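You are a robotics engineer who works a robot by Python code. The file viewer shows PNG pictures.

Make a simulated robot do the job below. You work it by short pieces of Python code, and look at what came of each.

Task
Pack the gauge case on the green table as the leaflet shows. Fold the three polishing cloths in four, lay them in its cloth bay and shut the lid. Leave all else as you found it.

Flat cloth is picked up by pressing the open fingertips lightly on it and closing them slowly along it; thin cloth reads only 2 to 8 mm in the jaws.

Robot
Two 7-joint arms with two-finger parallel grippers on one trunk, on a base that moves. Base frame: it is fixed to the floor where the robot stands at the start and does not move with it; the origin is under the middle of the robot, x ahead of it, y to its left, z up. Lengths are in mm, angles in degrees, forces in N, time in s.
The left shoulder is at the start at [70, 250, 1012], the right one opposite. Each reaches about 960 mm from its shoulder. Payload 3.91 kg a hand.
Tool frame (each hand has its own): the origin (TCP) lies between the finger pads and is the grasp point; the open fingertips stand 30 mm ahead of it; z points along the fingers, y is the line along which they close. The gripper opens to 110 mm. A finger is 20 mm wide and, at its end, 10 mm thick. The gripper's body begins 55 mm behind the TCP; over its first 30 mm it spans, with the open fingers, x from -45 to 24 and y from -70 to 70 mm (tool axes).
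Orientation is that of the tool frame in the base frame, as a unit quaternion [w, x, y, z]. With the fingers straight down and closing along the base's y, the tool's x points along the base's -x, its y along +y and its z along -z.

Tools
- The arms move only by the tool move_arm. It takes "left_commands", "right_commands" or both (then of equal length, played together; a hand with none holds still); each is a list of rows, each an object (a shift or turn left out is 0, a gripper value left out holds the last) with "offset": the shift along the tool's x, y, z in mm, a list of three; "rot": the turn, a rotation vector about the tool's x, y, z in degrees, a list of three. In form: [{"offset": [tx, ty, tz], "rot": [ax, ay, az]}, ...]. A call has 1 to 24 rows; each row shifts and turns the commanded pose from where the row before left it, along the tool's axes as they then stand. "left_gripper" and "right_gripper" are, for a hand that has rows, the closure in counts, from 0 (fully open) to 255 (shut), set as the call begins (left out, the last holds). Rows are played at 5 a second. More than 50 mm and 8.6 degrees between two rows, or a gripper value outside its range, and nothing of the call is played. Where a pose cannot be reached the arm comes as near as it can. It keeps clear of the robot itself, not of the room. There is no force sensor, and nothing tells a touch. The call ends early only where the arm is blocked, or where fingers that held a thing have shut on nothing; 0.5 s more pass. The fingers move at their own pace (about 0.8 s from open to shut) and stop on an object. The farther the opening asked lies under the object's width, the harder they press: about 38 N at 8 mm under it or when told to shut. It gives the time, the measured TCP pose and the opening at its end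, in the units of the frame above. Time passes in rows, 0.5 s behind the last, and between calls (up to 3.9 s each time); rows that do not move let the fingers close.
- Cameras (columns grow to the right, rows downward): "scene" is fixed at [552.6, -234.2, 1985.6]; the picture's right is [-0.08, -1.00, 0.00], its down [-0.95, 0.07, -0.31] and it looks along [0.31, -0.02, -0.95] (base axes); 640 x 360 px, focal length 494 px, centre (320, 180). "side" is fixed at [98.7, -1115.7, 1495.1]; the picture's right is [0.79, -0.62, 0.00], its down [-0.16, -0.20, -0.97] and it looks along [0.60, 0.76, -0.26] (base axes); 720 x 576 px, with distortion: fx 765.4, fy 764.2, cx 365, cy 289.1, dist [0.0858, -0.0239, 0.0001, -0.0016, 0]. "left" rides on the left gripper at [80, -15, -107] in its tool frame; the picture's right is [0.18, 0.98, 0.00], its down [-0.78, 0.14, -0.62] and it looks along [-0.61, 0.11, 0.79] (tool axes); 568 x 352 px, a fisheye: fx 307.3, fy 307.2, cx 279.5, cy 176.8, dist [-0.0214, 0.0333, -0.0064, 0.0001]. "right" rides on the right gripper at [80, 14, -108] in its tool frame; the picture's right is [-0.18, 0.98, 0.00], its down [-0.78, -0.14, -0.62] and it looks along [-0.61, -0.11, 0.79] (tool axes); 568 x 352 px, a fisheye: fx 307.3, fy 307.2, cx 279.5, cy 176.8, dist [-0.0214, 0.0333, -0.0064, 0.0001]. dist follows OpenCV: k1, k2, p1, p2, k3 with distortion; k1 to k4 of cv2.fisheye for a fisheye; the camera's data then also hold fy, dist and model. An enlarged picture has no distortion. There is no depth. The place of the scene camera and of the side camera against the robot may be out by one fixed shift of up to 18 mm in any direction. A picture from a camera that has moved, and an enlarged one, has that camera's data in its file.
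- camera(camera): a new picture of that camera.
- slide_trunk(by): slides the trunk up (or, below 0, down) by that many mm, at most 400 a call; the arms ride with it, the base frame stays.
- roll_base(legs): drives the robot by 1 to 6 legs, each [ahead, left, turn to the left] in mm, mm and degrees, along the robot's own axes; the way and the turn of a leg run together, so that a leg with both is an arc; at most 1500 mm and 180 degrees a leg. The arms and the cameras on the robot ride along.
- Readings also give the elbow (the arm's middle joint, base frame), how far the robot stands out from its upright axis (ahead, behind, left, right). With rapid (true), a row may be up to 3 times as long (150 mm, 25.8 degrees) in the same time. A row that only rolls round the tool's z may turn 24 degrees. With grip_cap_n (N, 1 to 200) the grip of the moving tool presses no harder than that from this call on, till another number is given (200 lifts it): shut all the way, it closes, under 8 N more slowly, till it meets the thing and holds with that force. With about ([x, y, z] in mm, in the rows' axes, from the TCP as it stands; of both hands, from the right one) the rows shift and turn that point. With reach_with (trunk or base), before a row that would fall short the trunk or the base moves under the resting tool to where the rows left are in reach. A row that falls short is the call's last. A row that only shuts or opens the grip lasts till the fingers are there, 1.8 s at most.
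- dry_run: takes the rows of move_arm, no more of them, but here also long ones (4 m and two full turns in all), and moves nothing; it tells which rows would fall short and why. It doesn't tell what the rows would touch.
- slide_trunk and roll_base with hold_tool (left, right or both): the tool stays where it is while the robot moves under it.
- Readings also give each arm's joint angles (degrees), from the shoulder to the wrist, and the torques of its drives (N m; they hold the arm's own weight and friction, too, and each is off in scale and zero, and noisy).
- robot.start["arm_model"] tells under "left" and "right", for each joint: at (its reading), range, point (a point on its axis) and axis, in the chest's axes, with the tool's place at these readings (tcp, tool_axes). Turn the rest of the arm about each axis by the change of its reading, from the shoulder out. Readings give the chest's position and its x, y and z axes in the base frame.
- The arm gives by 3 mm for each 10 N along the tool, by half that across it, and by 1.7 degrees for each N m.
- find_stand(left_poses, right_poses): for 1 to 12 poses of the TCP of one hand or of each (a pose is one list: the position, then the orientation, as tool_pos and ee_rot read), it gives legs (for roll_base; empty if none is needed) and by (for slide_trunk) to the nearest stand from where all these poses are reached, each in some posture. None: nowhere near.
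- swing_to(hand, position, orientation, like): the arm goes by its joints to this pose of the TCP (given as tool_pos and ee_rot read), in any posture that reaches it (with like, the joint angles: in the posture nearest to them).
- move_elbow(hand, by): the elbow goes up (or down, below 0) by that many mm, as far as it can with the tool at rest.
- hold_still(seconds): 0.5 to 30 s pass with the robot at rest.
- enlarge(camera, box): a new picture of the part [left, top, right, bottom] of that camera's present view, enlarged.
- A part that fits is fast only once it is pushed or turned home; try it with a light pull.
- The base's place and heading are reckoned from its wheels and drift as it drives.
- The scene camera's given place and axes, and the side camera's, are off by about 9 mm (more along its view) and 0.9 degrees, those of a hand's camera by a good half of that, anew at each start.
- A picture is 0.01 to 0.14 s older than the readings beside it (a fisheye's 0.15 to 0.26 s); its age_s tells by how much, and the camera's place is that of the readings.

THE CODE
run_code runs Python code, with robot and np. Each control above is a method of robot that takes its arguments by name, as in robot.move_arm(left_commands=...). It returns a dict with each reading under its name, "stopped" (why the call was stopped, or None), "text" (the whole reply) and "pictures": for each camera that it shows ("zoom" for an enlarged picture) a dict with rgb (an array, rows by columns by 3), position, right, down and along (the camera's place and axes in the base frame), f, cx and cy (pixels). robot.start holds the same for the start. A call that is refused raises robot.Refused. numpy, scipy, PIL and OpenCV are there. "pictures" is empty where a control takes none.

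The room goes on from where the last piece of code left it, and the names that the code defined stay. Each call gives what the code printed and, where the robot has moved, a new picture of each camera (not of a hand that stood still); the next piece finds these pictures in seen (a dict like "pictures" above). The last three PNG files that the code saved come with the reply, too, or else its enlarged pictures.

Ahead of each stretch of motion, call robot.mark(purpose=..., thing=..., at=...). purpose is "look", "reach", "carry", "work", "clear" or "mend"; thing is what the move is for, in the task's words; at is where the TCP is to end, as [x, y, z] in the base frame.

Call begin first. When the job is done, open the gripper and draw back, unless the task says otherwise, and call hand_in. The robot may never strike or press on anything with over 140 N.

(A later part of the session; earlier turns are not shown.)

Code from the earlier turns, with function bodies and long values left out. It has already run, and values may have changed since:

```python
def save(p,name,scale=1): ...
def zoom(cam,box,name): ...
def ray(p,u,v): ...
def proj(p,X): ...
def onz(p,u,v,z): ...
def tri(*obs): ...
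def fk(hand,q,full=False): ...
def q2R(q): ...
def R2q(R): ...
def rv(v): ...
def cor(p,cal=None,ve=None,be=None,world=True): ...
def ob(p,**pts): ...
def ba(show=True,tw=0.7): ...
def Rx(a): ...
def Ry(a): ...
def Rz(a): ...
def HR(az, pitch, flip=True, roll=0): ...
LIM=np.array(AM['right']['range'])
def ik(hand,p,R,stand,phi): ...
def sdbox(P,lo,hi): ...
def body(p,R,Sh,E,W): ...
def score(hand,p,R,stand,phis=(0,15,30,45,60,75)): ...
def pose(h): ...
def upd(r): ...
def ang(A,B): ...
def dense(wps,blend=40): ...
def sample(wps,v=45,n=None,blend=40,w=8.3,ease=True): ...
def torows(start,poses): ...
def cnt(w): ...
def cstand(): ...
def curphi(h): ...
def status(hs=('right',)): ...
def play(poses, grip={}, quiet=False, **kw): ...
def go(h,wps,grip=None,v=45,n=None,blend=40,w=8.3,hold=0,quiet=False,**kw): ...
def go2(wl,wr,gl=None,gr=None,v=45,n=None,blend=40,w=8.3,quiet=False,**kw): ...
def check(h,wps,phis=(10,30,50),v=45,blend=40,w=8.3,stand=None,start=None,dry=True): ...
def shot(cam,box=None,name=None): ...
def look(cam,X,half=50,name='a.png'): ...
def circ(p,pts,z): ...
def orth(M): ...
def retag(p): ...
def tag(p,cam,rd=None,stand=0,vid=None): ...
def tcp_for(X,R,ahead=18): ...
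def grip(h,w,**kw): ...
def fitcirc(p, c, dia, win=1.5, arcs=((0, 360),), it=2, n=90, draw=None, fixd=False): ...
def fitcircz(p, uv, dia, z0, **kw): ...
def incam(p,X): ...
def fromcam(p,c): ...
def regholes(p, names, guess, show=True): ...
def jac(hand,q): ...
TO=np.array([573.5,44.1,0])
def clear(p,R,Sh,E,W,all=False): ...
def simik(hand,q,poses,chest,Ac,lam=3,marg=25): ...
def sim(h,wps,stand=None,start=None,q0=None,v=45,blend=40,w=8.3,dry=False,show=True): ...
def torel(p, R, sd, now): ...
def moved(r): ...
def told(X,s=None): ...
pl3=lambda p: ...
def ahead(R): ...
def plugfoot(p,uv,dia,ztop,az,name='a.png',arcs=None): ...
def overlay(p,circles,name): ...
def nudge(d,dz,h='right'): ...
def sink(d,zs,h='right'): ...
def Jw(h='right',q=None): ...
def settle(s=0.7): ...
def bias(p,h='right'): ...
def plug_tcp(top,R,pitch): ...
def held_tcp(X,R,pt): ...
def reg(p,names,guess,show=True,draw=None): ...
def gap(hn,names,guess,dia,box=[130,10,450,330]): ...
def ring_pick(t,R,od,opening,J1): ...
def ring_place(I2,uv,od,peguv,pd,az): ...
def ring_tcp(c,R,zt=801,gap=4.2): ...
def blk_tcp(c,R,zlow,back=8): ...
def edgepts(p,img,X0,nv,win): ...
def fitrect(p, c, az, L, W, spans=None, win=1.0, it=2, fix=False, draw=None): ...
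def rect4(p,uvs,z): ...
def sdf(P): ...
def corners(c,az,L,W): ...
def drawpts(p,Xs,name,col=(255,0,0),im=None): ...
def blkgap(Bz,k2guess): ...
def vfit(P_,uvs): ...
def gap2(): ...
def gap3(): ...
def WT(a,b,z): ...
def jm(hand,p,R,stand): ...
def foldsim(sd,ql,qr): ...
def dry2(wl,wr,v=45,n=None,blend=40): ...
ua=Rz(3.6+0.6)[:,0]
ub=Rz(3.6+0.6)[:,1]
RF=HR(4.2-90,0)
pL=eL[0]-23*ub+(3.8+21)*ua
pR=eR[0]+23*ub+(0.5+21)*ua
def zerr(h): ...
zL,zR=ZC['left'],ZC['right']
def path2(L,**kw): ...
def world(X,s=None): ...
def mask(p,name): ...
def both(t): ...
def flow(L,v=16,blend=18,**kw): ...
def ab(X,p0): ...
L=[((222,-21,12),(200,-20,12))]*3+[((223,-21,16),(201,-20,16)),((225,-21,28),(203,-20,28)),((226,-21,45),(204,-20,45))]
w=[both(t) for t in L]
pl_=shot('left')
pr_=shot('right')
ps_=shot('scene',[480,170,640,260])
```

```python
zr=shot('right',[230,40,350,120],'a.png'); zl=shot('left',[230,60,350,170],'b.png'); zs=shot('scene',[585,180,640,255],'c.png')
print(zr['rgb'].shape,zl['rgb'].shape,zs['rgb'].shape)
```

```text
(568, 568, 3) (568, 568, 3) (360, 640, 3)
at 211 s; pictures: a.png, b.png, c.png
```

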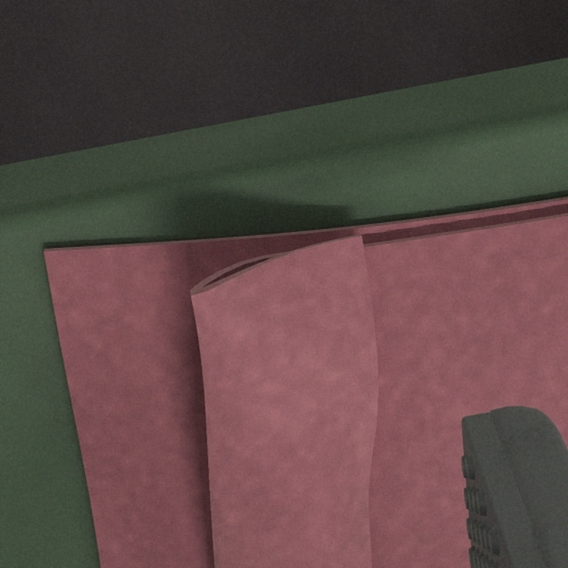

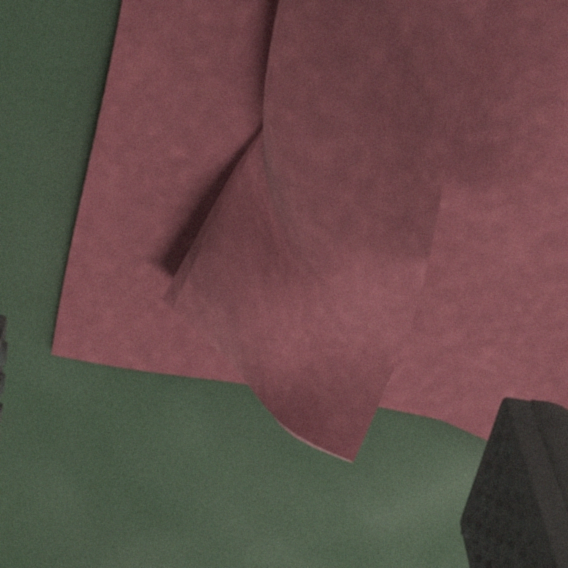

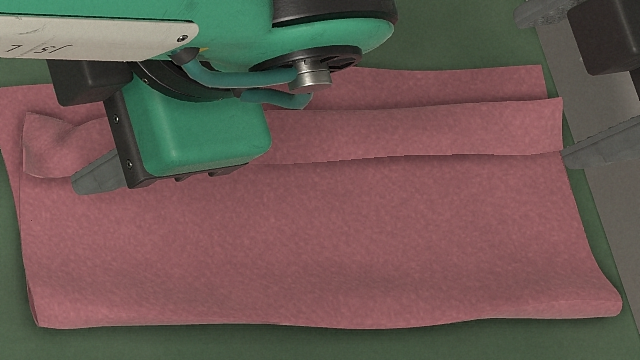

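```python
cs=cor(zs); cr=cor(zr,ve={})
for n,a_,b_ in [('C',(45,248),(542,66)),('F',(192,293),(562,98)),('E',(361,236),(563,152))]:
    X,e=tri((cr,*a_),(cs,*b_)); print(n,X.round(1),e,ab(told(X),pR))
cl=cor(zl,ve={})
for n,a_,b_ in [('C',(52,354),(-3,88)),('F',(165,302),(24,113)),('E',(352,461),(23,174))]:
    X,e=tri((cl,*a_),(cs,*b_)); print(n,X.round(1),e,ab(told(X),pL))
```

```text
C [ 842.1 -975.6  804. ] [0.5, 0.5] [225.7 -45. ]
F [ 821.5 -971.9  818.5] [0.5, 0.5] [205.4 -40.1]
E [ 797.4 -972.8  806.6] [0.1, 0.1] [181.3 -39.5]
C [ 851.1 -699.8  805.4] [0.4, 0.4] [251.7  -5.4]
F [ 836.9 -711.6  804.1] [0.3, 0.3] [236.8 -16.2]
E [ 804.  -699.6  816.8] [0.6, 0.6] [204.7  -2.2]
at 211 s; pictures: none, as the robot has not moved
```

```python
for (u,v) in [(361,236),(373,300),(379,390),(371,470),(371,560)]: print('R',[ab(onz(pl3(zr),u,v,802.4+h),pR) for h in (3,10)])
for (u,v) in [(352,461),(400,365),(425,270),(440,190)]: print('L',[ab(onz(pl3(zl),u,v,798.2+h),pL) for h in (5,12)])
for (u,v) in [(563,152),(520,154),(470,155),(420,155),(370,160),(320,163),(280,165),(60,177),(23,174)]:
    X=told(onz(cs,u,v,812)); print('S',ab(X,pR),ab(X,pL))
zl2=shot('left',[250,0,390,90],'a.png')
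zr2=shot('right',[240,90,360,215],'b.png')
```

```text
R [array([181.3, -39.1]), array([181.6, -41.4])]
R [array([180.7, -29.8]), array([181.1, -32.5])]
R [array([181.4, -16. ]), array([181.7, -19.2])]
R [array([184.1,  -3.1]), array([184.3,  -6.7])]
R [array([186. ,  13.1]), array([186.1,   8.8])]
L [array([202.4,   6.3]), array([203.9,   2.1])]
L [array([199.2, -12.1]), array([200.8, -15.7])]
L [array([199.6, -28. ]), array([201.2, -31. ])]
L [array([200.7, -40.2]), array([202.3, -42.7])]
S [180.3 -36. ] [ 180. -271.]
S [182.2 -14.7] [ 181.9 -249.7]
S [185.    9.9] [ 184.7 -225.1]
S [188.3  34.3] [ 188.  -200.8]
S [189.2  59.4] [ 188.9 -175.6]
S [191.   84.2] [ 190.7 -150.8]
S [192.7 104. ] [ 192.4 -131. ]
S [201.4 212.9] [201.  -22.1]
S [205.3 230.6] [205.   -4.4]
at 211 s; pictures: a.png, b.png
```

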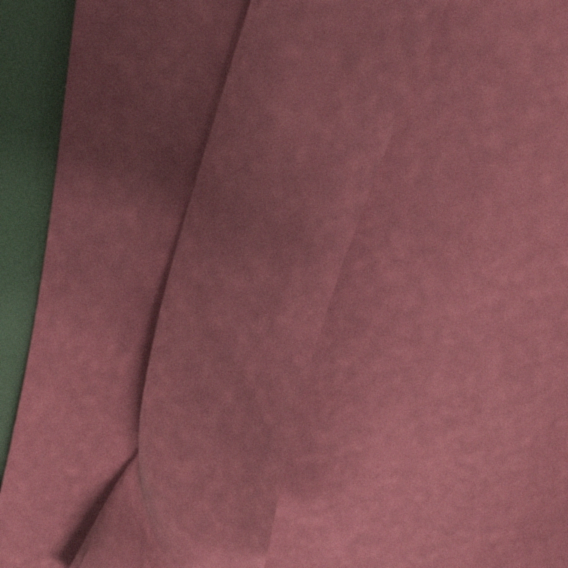

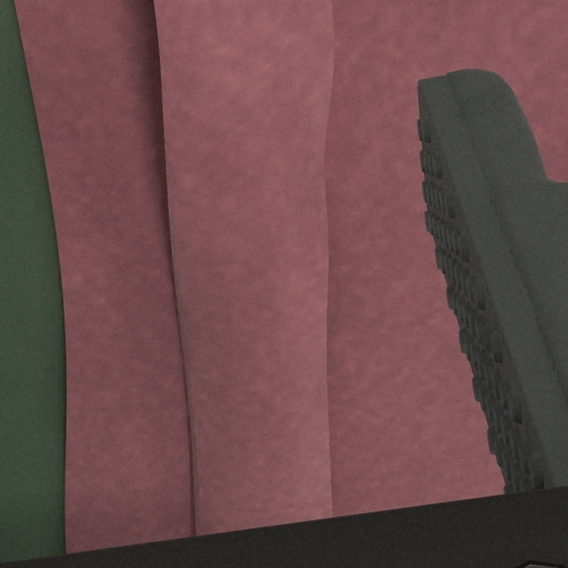

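```python
robot.mark(purpose='mend',thing='turned-back hem of the pink cloth',at=[float(x) for x in both(((278,-18,16),(262,8,16)))[0][0]])
prof=[(0,3.2),(0,3),(5,3),(9,4),(13,8),(17,13),(23,18),(31,20),(41,20),(54,16)]
L=[((225,-20,30),(206,-6,30)),((224,-18,14),(208,6,14))]+[((224+d,-18,h),(208+d,8,h)) for d,h in prof]
w=[both(t) for t in L]
play({'left':[x[0] for x in w],'right':[x[1] for x in w]})
settle(0.5)
pl_=shot('left'); pr_=shot('right'); ps_=shot('scene',[480,170,640,260]); 
save(pl_,'a.png',2); save(pr_,'b.png',2); save(ps_,'c.png')
```

```text
t 213.4 stopped None base [289.1, -467.0, -13.4] chest [294.9, -473.4, 1109.6]
left [ 871.8 -704.1  845.7] err [ 0.6 -0.9 -0.5] 0.31 open 59.7 q [100.3, -1.5, -117.1, 72.3, -71.0, 67.7, -4.5] elbow [794.1, -362.8, 1172.2] phi 29 tq [28.56, 2.68, 7.75, -3.8, -0.2, -0.21, -0.11]
right [ 870.2 -913.1  849.7] err [-0.  -0.2 -0.6] 0.26 open 60.0 q [98.7, 42.1, -113.6, 84.2, -81.5, 73.1, 111.9] elbow [539.1, -1048.9, 1149.0] phi 18 tq [28.15, -0.4, 9.38, -1.39, -0.21, 0.0, 0.03]
at 214 s; pictures: scene, right, left, side, a.png, b.png, c.png
```

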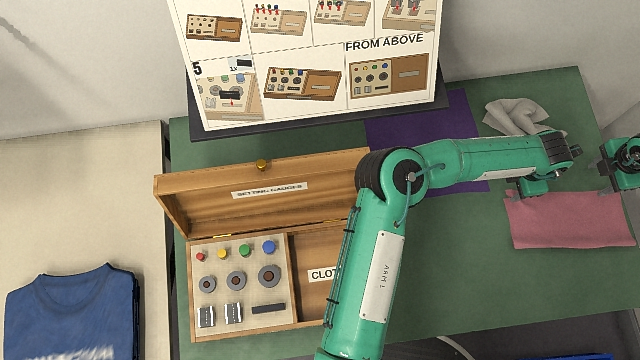

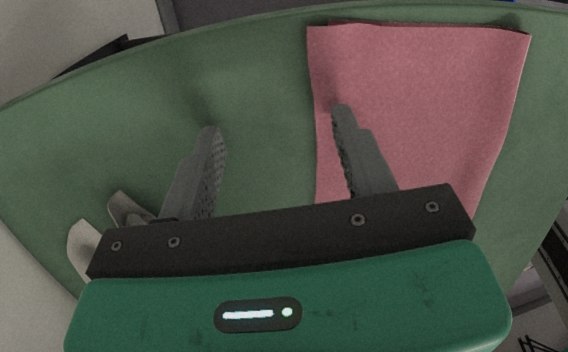

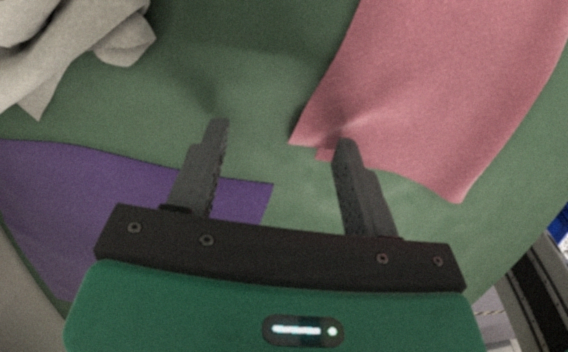

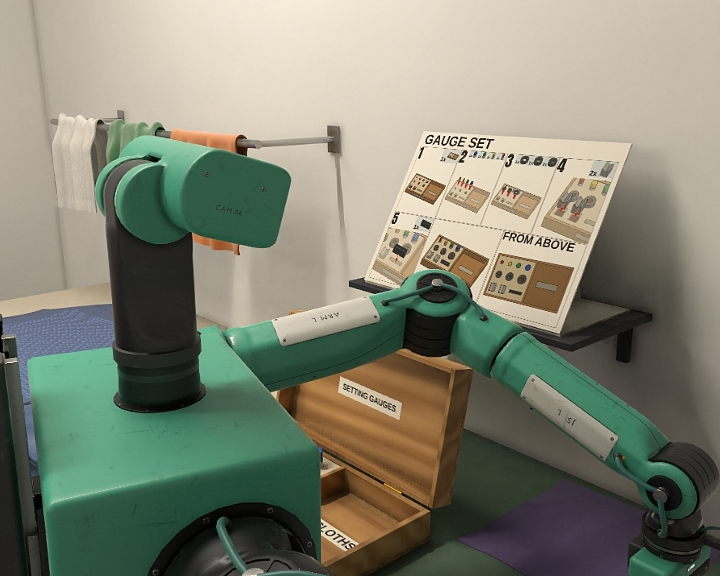

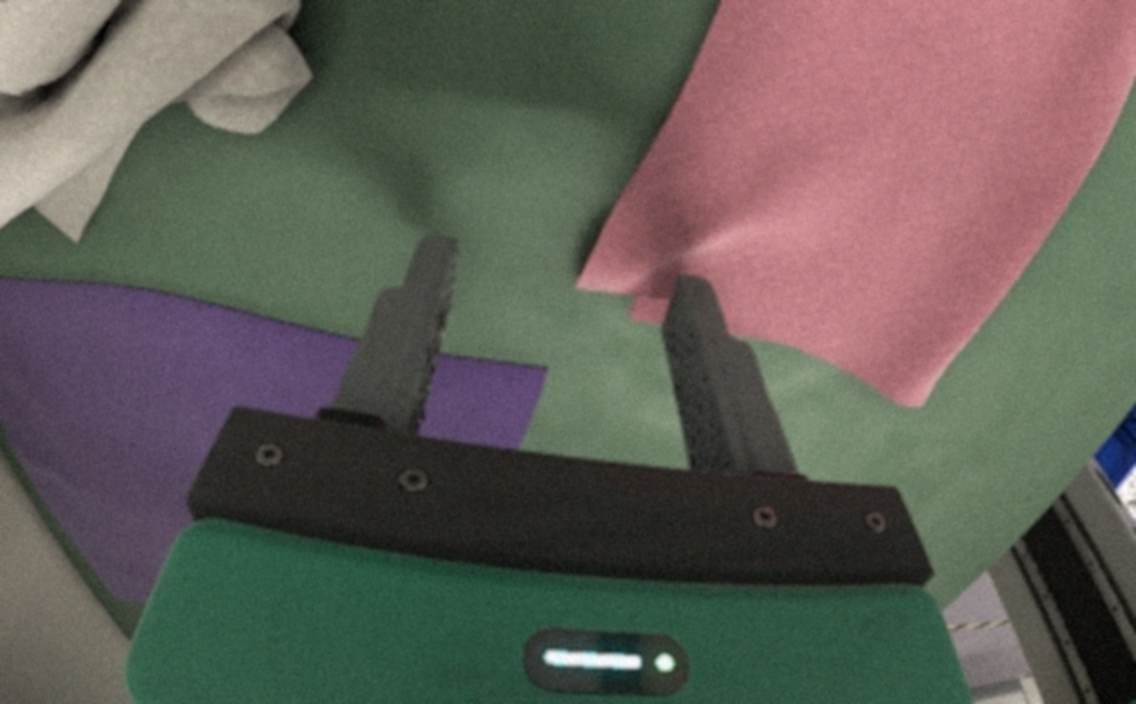

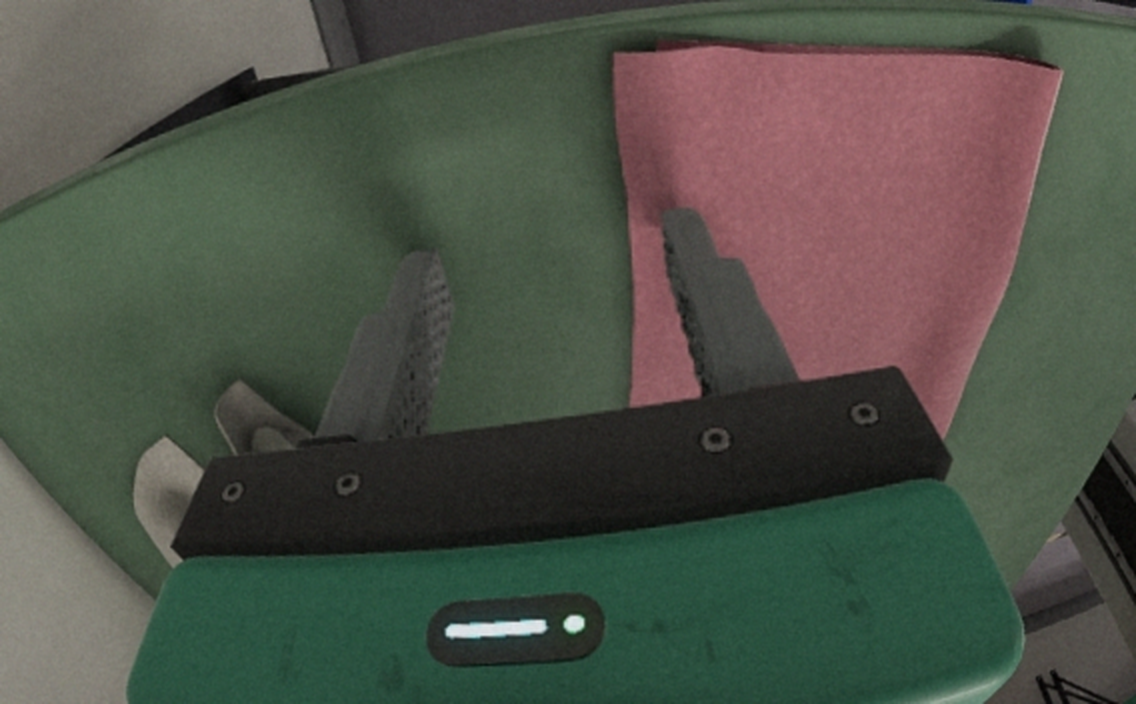

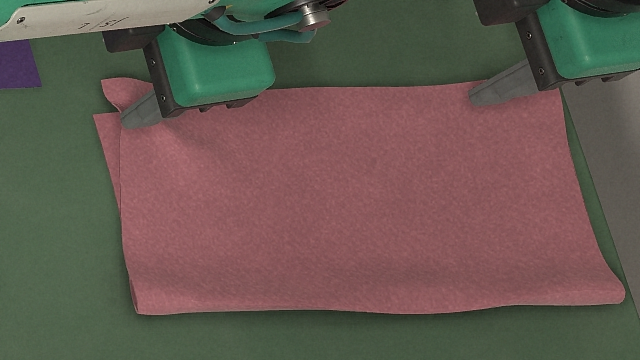

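```python
cs=cor(ps_)
def TA(Xw):
    d=Xw[:2]-np.array(TO)[:2]; c,s=np.cos(np.radians(3.6)),np.sin(np.radians(3.6)); return np.array([c*d[0]+s*d[1],-s*d[0]+c*d[1]]).round(1)
pts={'lowFL':(94,114,804),'topFL':(101,79,808),'spL':(137,314,812),'spLlow':(129,280,804),'spR':(626,298,818),'spM':(380,312,812),'farM':(380,87,804),'topFR':(561,88,804)}
for k,(u,v,z) in pts.items():
    X=onz(cs,u,v,z); print(k,'told',told(X).round(1),'ab',ab(told(X),pL),'T',TA(X))
for k,(u,v,z) in {'topFR':(613/2,53/2,803),'lowFR':(657/2,41/2,802.4),'spR':(1062/2,69/2,816)}.items():
    X=onz(pl3(pr_),u,v,z); print('Rcam',k,X.round(1),ab(X,pL))
for k,(u,v,z) in {'topFL':(577/2,287/2,802),'lowFL':(630/2,319/2,798.2),'spL':(920/2,405/2,808),'farM':(718/2,2/2,799),'spM':(1134/2,105/2,808)}.items():
    X=onz(pl3(pl_),u,v,z); print('Lcam',k,X.round(1),ab(X,pL))
print(np.degrees(np.arctan2(ua[1],ua[0])))
```

```text
lowFL told [ 843.9 -687.1  804. ] ab [252.    0.1] T [ 230.6 -754.4]
topFL told [ 864.4 -693.5  808. ] ab [272.   -7.8] T [ 250.6 -762.3]
spL told [ 720.8 -687.7  812. ] ab [129.1   8.5] T [ 107.8 -746. ]
spLlow told [ 742.2 -689.9  804. ] ab [150.4   4.8] T [ 129.  -749.7]
spR told [ 711.8 -968.2  818. ] ab [  99.7 -270.6] T [   78.3 -1025.1]
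spM told [ 713.3 -828.2  812. ] ab [ 111.4 -131.1] T [  90.1 -885.6]
farM told [ 850.1 -862.4  804. ] ab [ 245.3 -175.1] T [ 223.9 -929.6]
topFR told [ 842.7 -971.1  804. ] ab [ 229.9 -283. ] T [  208.6 -1037.5]
Rcam topFR [ 849.7 -965.3  803. ] [ 237.3 -277.7]
Rcam lowFR [ 837.9 -967.7  802.4] [ 225.5 -279.3]
Rcam spR [ 714.7 -968.1  816. ] [ 102.6 -270.7]
Lcam topFL [ 865. -697.  802.] [272.3 -11.3]
Lcam lowFL [ 844.7 -687.7  798.2] [252.8  -0.6]
Lcam spL [ 725.4 -687.3  808. ] [133.7   8.6]
Lcam farM [ 852.7 -788.3  799. ] [ 253.4 -101.4]
Lcam spM [ 708.8 -823.4  808. ] [ 107.3 -126. ]
4.2
at 214 s; pictures: none, as the robot has not moved
```

```python
pc=np.array([778,-829,0.]); RP=HR(-2.7,0)
azT=np.degrees(np.arctan2(*(told(WT(100,0,0))-told(WT(0,0,0)))[[1,0]])); print('azT',azT)
RB=HR(azT,0)
P=lambda p,z:np.r_[p[:2],z]
TB=lambda a,b,z:told(WT(a,b,z))
wl=[(np.array([850,-725,900.]),HR(-70,0)),(P(pc,895),RP),(P(pc,850),RP)]
wr=[(np.array([865,-945,900.]),RF),(np.array([840,-1085,945.]),RF)]
q=sim('left',wl,dry=True); sim('right',wr); dry2(wl,wr)
st=(P(pc,830),RP)
wc=[(P(pc,950),RP),(TB(112,-640,955),RB),(TB(108,-430,960),RB),(TB(108,-330,900),RB),(TB(108,-265,850),RB)]
sim('left',wc,start=st,q0=q)
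```

```text
azT 4.200931297549469
left rows 12 err 0.0 jmargin [65.  3. 31. 58. 94. 43. 87.] end q [  98.  -20. -115.   60.  -68.   71.   85.] elbow [ 744. -479. 1155.] 
    {'lid': (66, 'upper', 0), 'shelf': (70, 'fore', 0), 'leaflet': (86, 'fore', 0)}
    dry: every row is in reach
right rows 6 err 0.0 jmargin [64. 67. 34. 60. 83. 31. 62.] end q [ 106.   54. -113.   73.  -78.   84.   90.] elbow [  471. -1091.  1172.] 
    {}
dry2 12 every row is in reach
left rows 19 err 9.5 jmargin [49.  4. 22.  0. 61. 35. 63.] end q [ 107.   86. -123.  144. -103.   80.   76.] elbow [ 555.  131. 1111.] 
    {'lid': (32, 'cam', 18), 'plugs': (48, 'grip', 18), 'case': (54, 'grip', 18)}
at 214 s; pictures: scene, side
```

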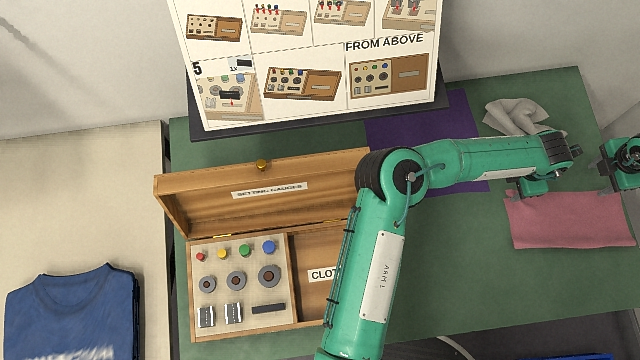

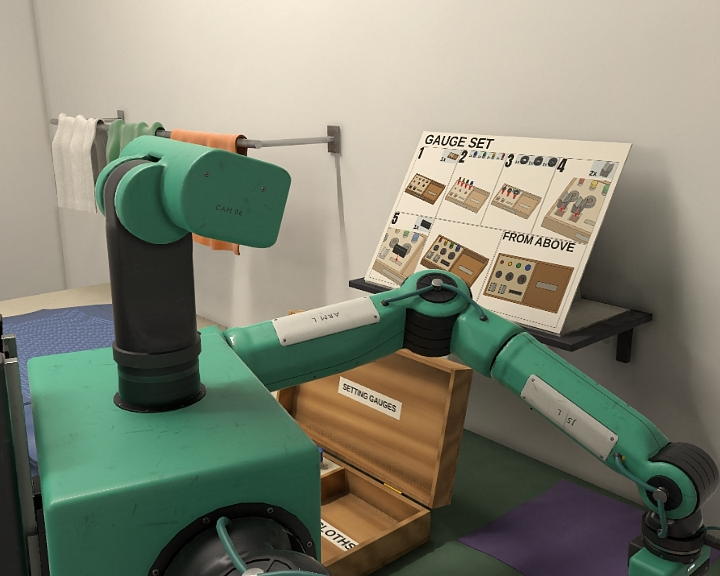

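```python
print(cstand(), LIM.T)
for a,pit,dz in [(108,0,0),(118,0,0),(118,-4,0),(112,0,60),(112,0,100)]:
    R_=HR(azT,pit); sd=list(cstand()); sd[3]+=dz
    wc=[(P(pc,950),RP),(TB(a,-640,955),R_),(TB(a,-430,955),R_),(TB(a,-330,895),R_),(TB(a,-265,850),R_)]
    print(a,pit,dz); sim('left',wc,start=st,q0=q,stand=sd)
    sim('left',[(TB(a,-262,930),R_)],start=wc[-1],q0=sim('left',wc,start=st,q0=q,stand=sd,show=False),stand=sd)
```

```text
(294.8, -473.4, -13.4, 1109.6) [[ -66.  -23. -147.    2. -164. -115. -172.]
 [ 170.  147.  147.  144.  164.  115.  172.]]
108 0 0
left rows 19 err 8.9 jmargin [49.  4. 22.  0. 61. 35. 62.] end q [ 106.   86. -123.  144. -103.   80.   76.] elbow [ 555.  131. 1111.] 
    {'lid': (32, 'cam', 18), 'plugs': (48, 'grip', 18), 'case': (54, 'grip', 18)}
left rows 2 err 12.6 jmargin [54. 58. 29.  0. 68. 24. 97.] end q [ 116.   89. -114.  144.  -88.   91.   74.] elbow [ 541.  136. 1114.] 
    {'lid': (40, 'cam', 0), 'knob': (74, 'cam', 1), 'plugs': (77, 'grip', 0)}
118 0 0
left rows 19 err 0.0 jmargin [49.  4. 22.  1. 62. 36. 64.] end q [ 107.   86. -123.  143. -102.   79.   75.] elbow [ 560.  130. 1113.] 
    {'lid': (22, 'cam', 18), 'plugs': (40, 'grip', 18), 'case': (54, 'grip', 18)}
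left rows 2 err 0.0 jmargin [54. 59. 28.  0. 69. 25. 98.] end q [ 116.   88. -114.  144.  -88.   90.   73.] elbow [ 546.  135. 1117.] 
    {'lid': (30, 'cam', 0), 'knob': (64, 'cam', 1), 'plugs': (73, 'grip', 0)}
118 -4 0
left rows 19 err 0.0 jmargin [52.  4. 23.  3. 67. 35. 67.] end q [ 107.   85. -123.  140.  -97.   80.   73.] elbow [ 566.  127. 1115.] 
    {'lid': (13, 'cam', 18), 'plugs': (36, 'grip', 18), 'case': (52, 'grip', 18)}
left rows 2 err 0.0 jmargin [54. 60. 28.  2. 73. 24. 99.] end q [ 116.   87. -115.  142.  -84.   91.   72.] elbow [ 552.  132. 1120.] 
    {'lid': (21, 'cam', 0), 'knob': (59, 'cam', 1), 'plugs': (70, 'grip', 0)}
112 0 60
left rows 19 err 0.0 jmargin [54.  2. 21.  2. 51. 41. 60.] end q [  94.   83. -123.  140. -113.   72.   78.] elbow [ 577.  123. 1164.] 
    {'lid': (28, 'cam', 18), 'plugs': (45, 'grip', 18), 'case': (54, 'grip', 18)}
left rows 2 err 1.5 jmargin [67. 59. 28.  0. 58. 32. 96.] end q [ 103.   88. -115.  144.  -99.   83.   75.] elbow [ 548.  134. 1169.] 
    {'lid': (36, 'cam', 0), 'knob': (70, 'cam', 1), 'plugs': (75, 'grip', 0)}
112 0 100
left rows 19 err 0.0 jmargin [60.  1. 21.  4. 46. 44. 58.] end q [  87.   80. -123.  137. -118.   67.   81.] elbow [ 594.  115. 1194.] 
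    {'lid': (28, 'cam', 18), 'plugs': (45, 'grip', 18), 'case': (54, 'grip', 18)}
left rows 2 err 0.0 jmargin [74. 61. 27.  1. 51. 37. 94.] end q [  96.   86. -116.  143. -106.   78.   76.] elbow [ 557.  131. 1205.] 
    {'lid': (36, 'cam', 0), 'knob': (70, 'cam', 1), 'plugs': (75, 'grip', 0)}
at 214 s; pictures: none, as the robot has not moved
```

```python
pc=np.array([779,-829,0.])
robot.mark(purpose='reach',thing='pink polishing cloth',at=[779,-829,830])
wl=[(np.array([852,-722,895.]),HR(-72,0)),(P(pc,890),RP),(P(pc,852),RP)]
wr=[(np.array([866,-950,895.]),RF),(np.array([840,-1085,945.]),RF)]
go2(wl,wr,gl=50)
settle(0.5)
pl_=shot('left'); pr_=shot('right'); ps_=shot('scene',[480,170,640,260]); 
save(pl_,'a.png',2); save(pr_,'b.png',2); save(ps_,'c.png')
```

```text
t 217.2 stopped None base [289.1, -467.0, -13.4] chest [294.1, -474.5, 1108.9]
left [ 778.9 -830.1  852. ] err [-0.1 -1.1  0. ] 0.23 open 51.7 q [100.1, -20.0, -116.6, 59.9, -65.7, 69.7, 83.8] elbow [735.6, -478.1, 1165.0] phi 32 tq [26.49, 4.76, 7.11, -6.24, -0.03, -0.06, -0.16]
right [  840.8 -1084.6   944.9] err [ 0.8  0.4 -0.1] 0.12 open 60.0 q [106.2, 53.1, -112.2, 73.3, -78.3, 84.1, 90.0] elbow [467.9, -1088.0, 1173.1] phi 14 tq [26.67, -4.22, 9.25, -2.4, -0.13, 0.1, 0.04]
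at 218 s; pictures: scene, right, left, side, a.png, b.png, c.png
```

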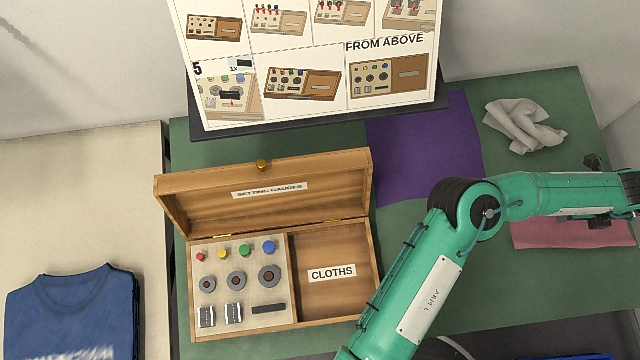

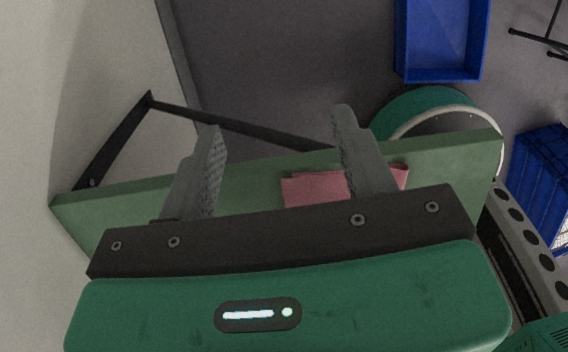

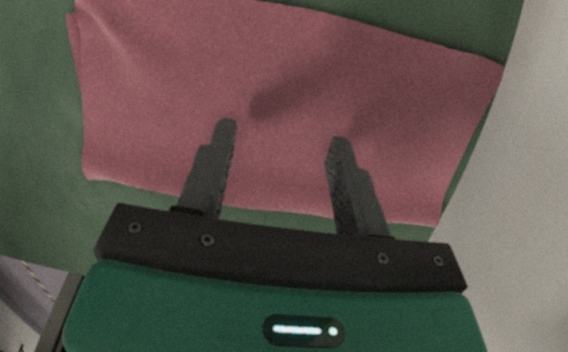

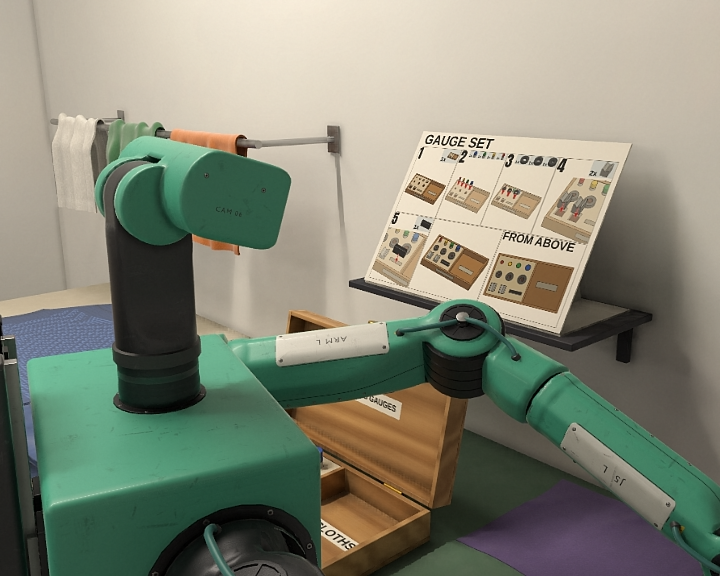

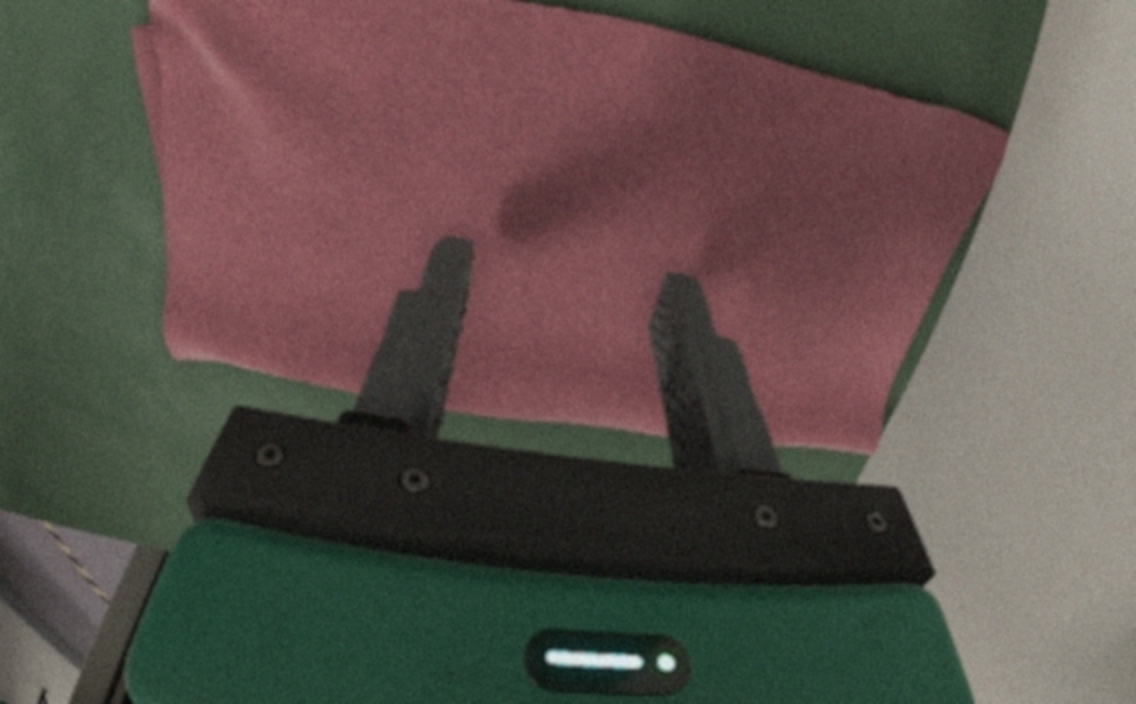

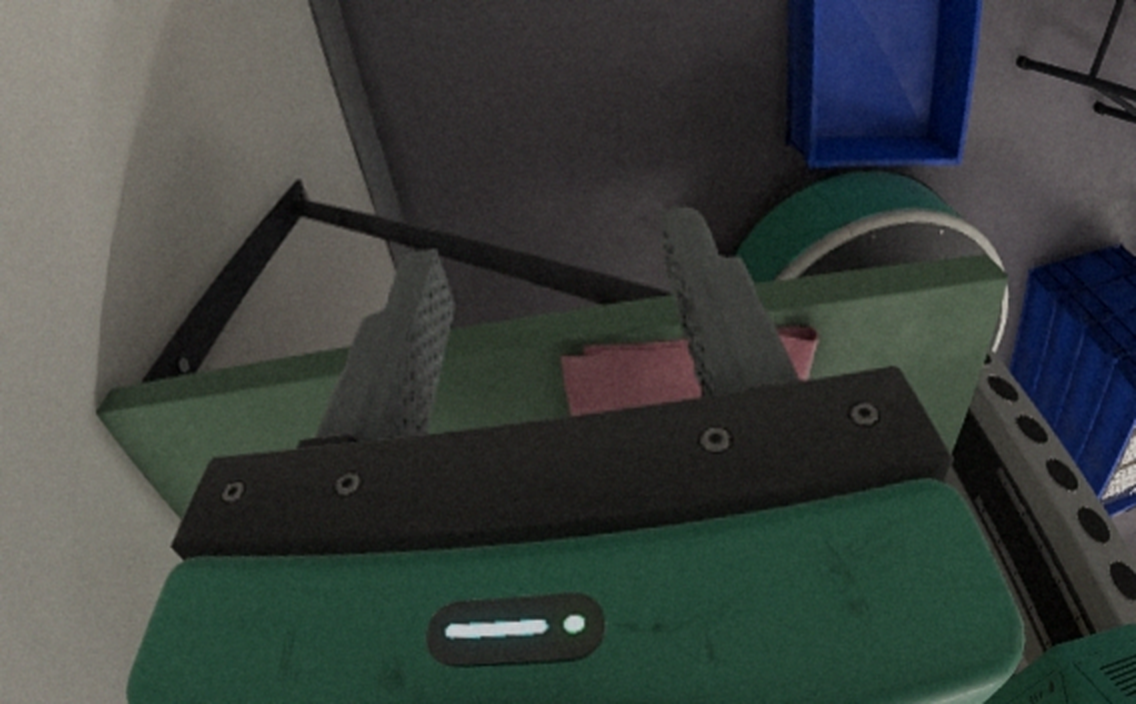

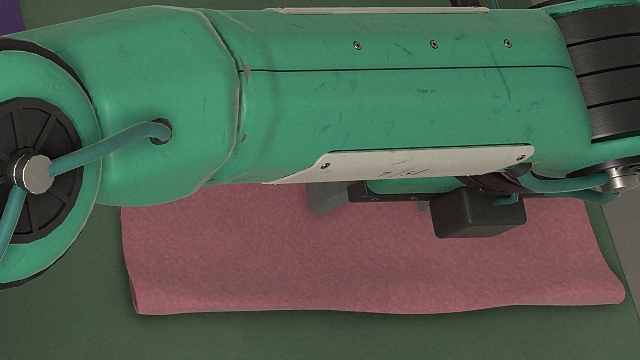

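```python
c=pl3(pl_)
for z in (799,802):
    A_={k:onz(c,u/2,v/2,z+dz) for k,(u,v,dz) in {'lowFL':(132,28,0),'topFR':(1008,133,0),'spL':(172,358,9),'spR':(877,452,12),'midL':(163,200,1),'midR':(935,300,2),'farM':(640,24,0),'spM':(540,420,10)}.items()}
    for k,X in A_.items(): print(z,k,(X-np.r_[pc[:2],0]).round(1))
    print('len',np.linalg.norm(A_['spL']-A_['spR']).round(1),np.linalg.norm(A_['midL']-A_['midR']).round(1))
# triangulate against the earlier left view
```

```text
799 lowFL [ 65.  139.1 799. ]
799 topFR [  68.7 -139.9  799. ]
799 spL [-55.9 142.  808. ]
799 spR [ -65.9 -140.4  811. ]
799 midL [  6.4 134.8 800. ]
799 midR [   2.4 -137.4  801. ]
799 farM [ 70.1 -12.2 799. ]
799 spM [-64.1  -1.2 809. ]
len 282.6 272.2
802 lowFL [ 65.4 136.8 802. ]
802 topFR [  69.  -137.2  802. ]
802 spL [-53.2 139.5 811. ]
802 spR [ -62.9 -137.5  814. ]
802 midL [  7.8 132.6 803. ]
802 midR [   3.9 -134.7  804. ]
802 farM [ 70.4 -11.8 802. ]
802 spM [-61.2  -1.  812. ]
len 277.2 267.3
at 218 s; pictures: none, as the robot has not moved
```

```python
pc=np.array([781,-829,0.])
b0=zerr('left'); print('free',b0)
play({'left':[(P(pc,z),RP) for z in (843,836,832,830)]})
settle(0.5); print('zerr',zerr('left'))
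pl_=shot('left'); save(pl_,'a.png',2)
```

```text
free 0.010438952096365028
t 219.1 stopped None base [289.1, -467.0, -13.4] chest [293.9, -474.7, 1110.5]
left [ 781.4 -829.9  830.5] err [ 0.4 -0.9  0.5] 0.28 open 47.7 q [95.8, -19.6, -114.6, 58.5, -70.9, 70.7, 84.2] elbow [741.2, -477.0, 1140.0] phi 27 tq [24.69, 2.25, 7.14, -5.0, -0.05, -0.06, -0.13]
zerr 0.4886027055847535
at 220 s; pictures: scene, left, side, a.png
```

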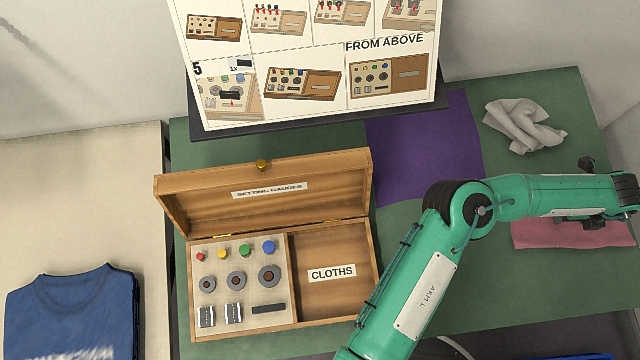

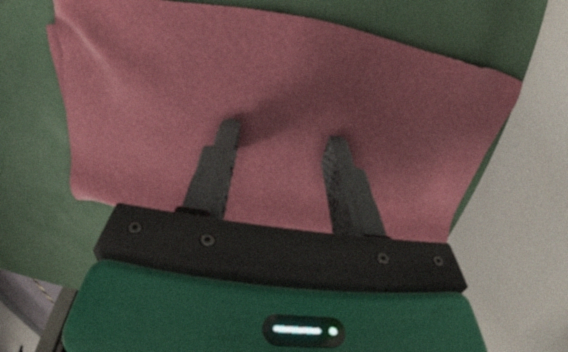

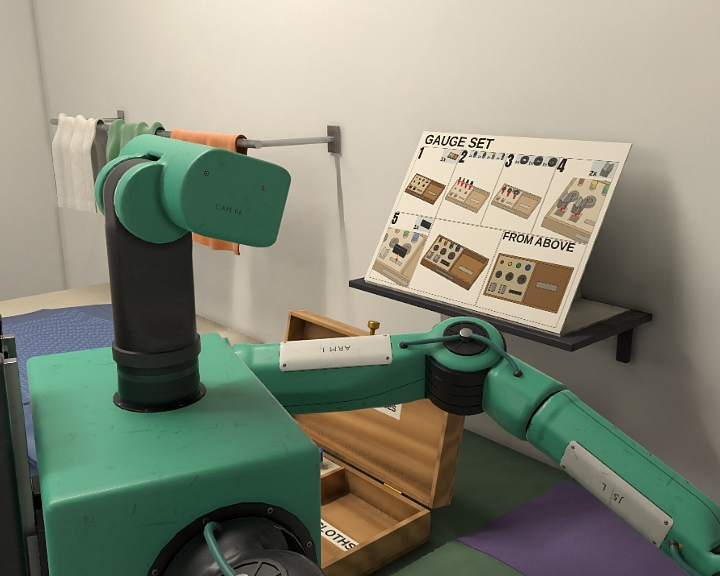

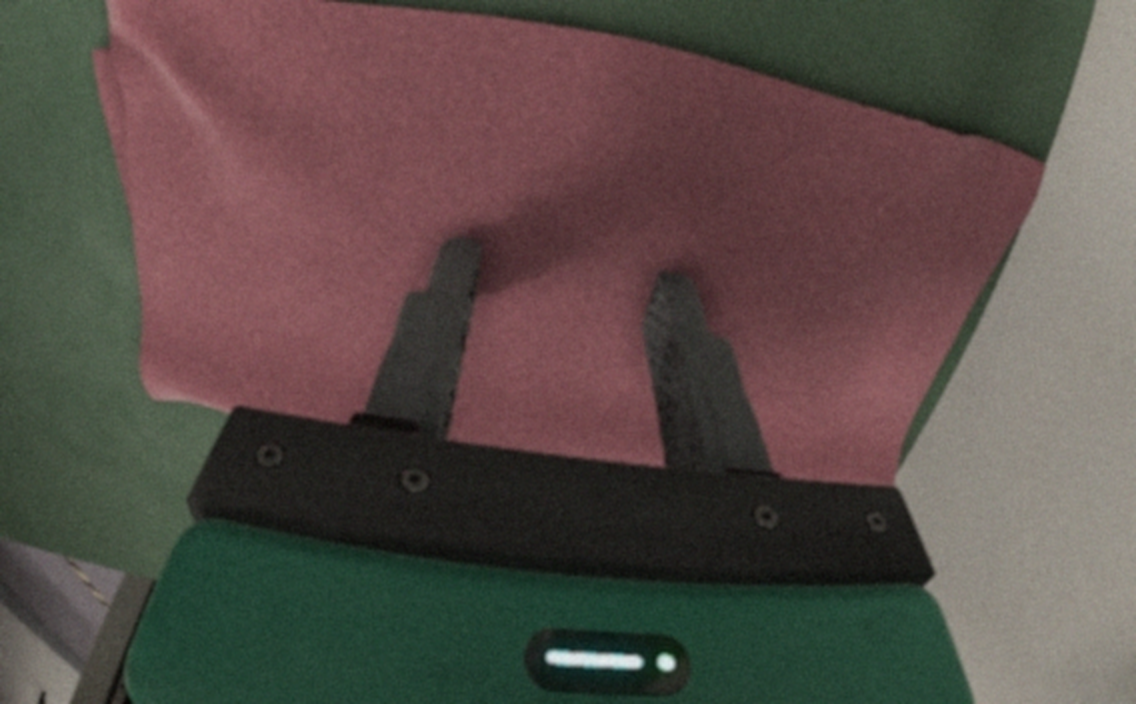

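```python
play({'left':[(P(pc,828.5),RP)]},quiet=True)
e=zerr('left'); print('zerr',e)
if e>1.0:
    robot.mark(purpose='work',thing='pink polishing cloth',at=[781,-829,828.5])
    grip('left',0,grip_cap_n=7.5)
    pl_=shot('left'); save(pl_,'a.png',2)
```

```text
zerr 1.5805027878731153
t 223.9 stopped None base [289.1, -467.0, -13.4] chest [293.7, -474.5, 1110.5]
left [ 781.3 -830.1  830.2] err [ 0.3 -1.1  1.7] 0.17 open 4.4 q [95.6, -19.6, -114.6, 58.4, -70.9, 70.7, 84.2] elbow [741.2, -477.1, 1139.1] phi 27 tq [23.04, 2.35, 5.3, -4.02, -0.04, -0.18, -0.11]
at 224 s; pictures: scene, left, side, a.png
```

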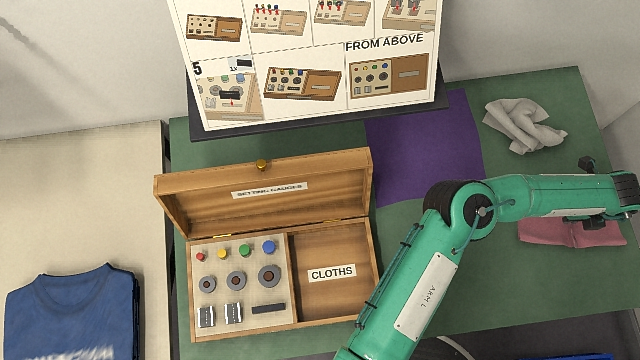

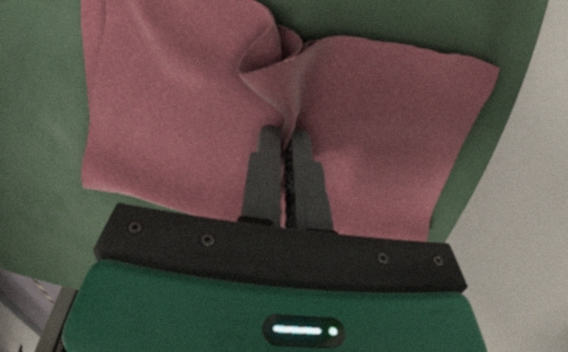

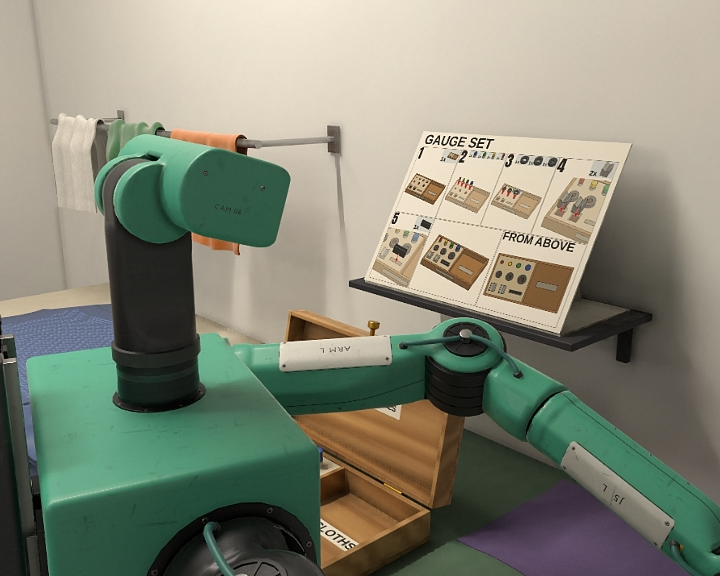

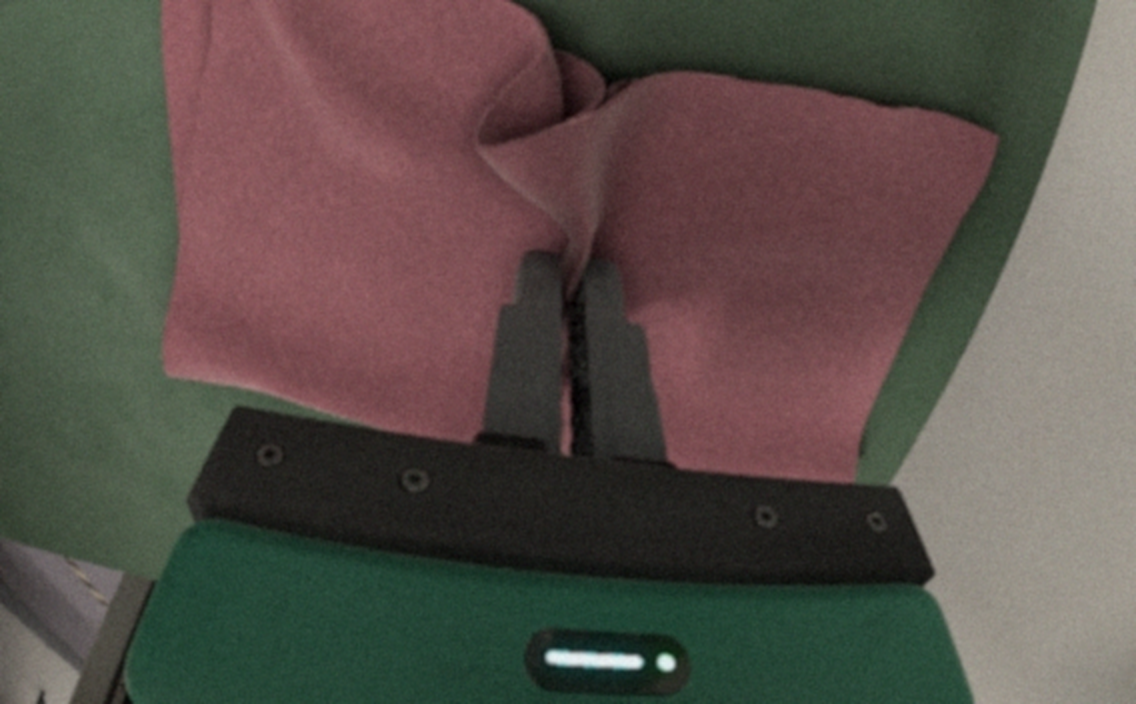

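```python
zl=shot('left',[200,0,380,180],'a.png'); zs=shot('scene',[500,185,640,260],'b.png'); zr=shot('right',[270,140,420,220],'c.png')
```

```text
at 224 s; pictures: a.png, b.png, c.png
```

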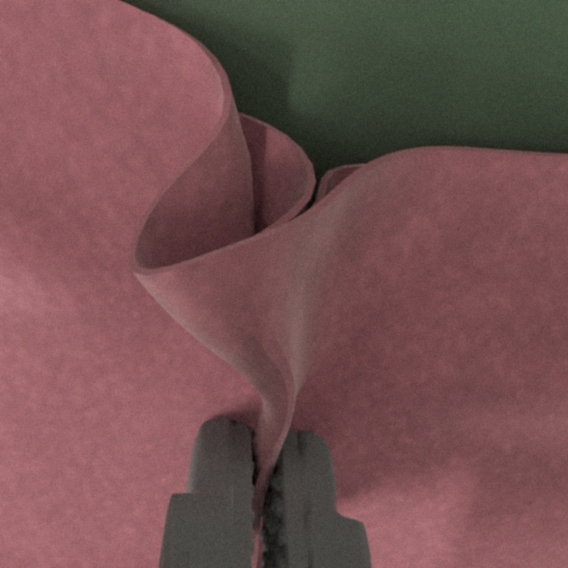

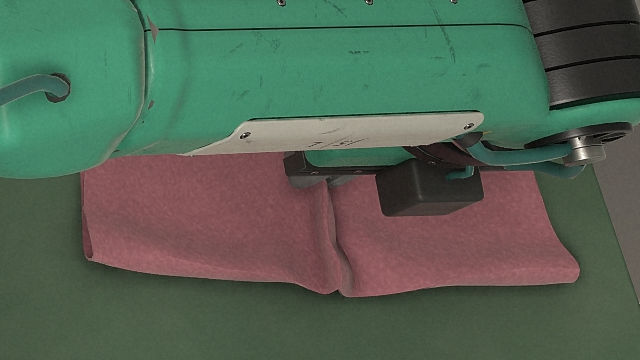

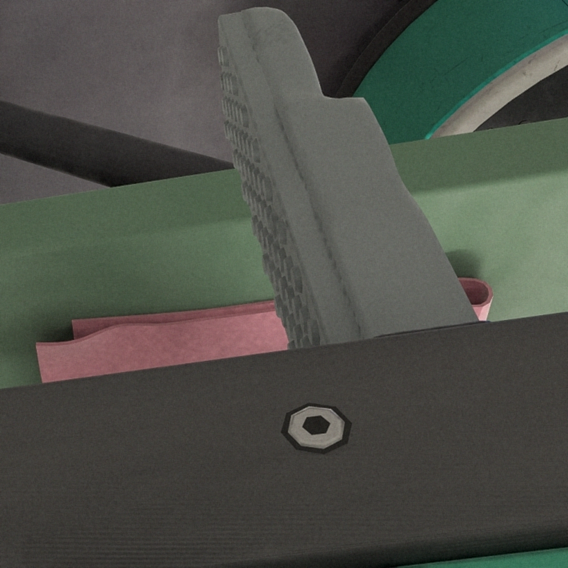

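```python
robot.mark(purpose='carry',thing='pink polishing cloth',at=[781,-829,885])
play({'left':[(P(pc,z),RP) for z in (828.5,829,832,839,850,863,876,885)]},{'left':0},grip_cap_n=30)
settle(0.5)
pl_=shot('left'); save(pl_,'a.png',2); zs=shot('scene',[500,185,640,260],'b.png'); zr=shot('right',[270,140,420,220],'c.png')
```

```text
t 225.9 stopped None base [289.1, -467.0, -13.4] chest [294.0, -474.7, 1110.5]
left [ 781.6 -830.   885.2] err [ 0.6 -1.   0.2] 0.26 open 3.6 q [100.3, -18.4, -111.2, 60.0, -68.7, 74.4, 84.4] elbow [742.1, -470.0, 1171.2] phi 27 tq [24.72, 3.29, 7.24, -5.18, -0.01, -0.09, -0.2]
at 226 s; pictures: scene, left, side, a.png, b.png, c.png
```

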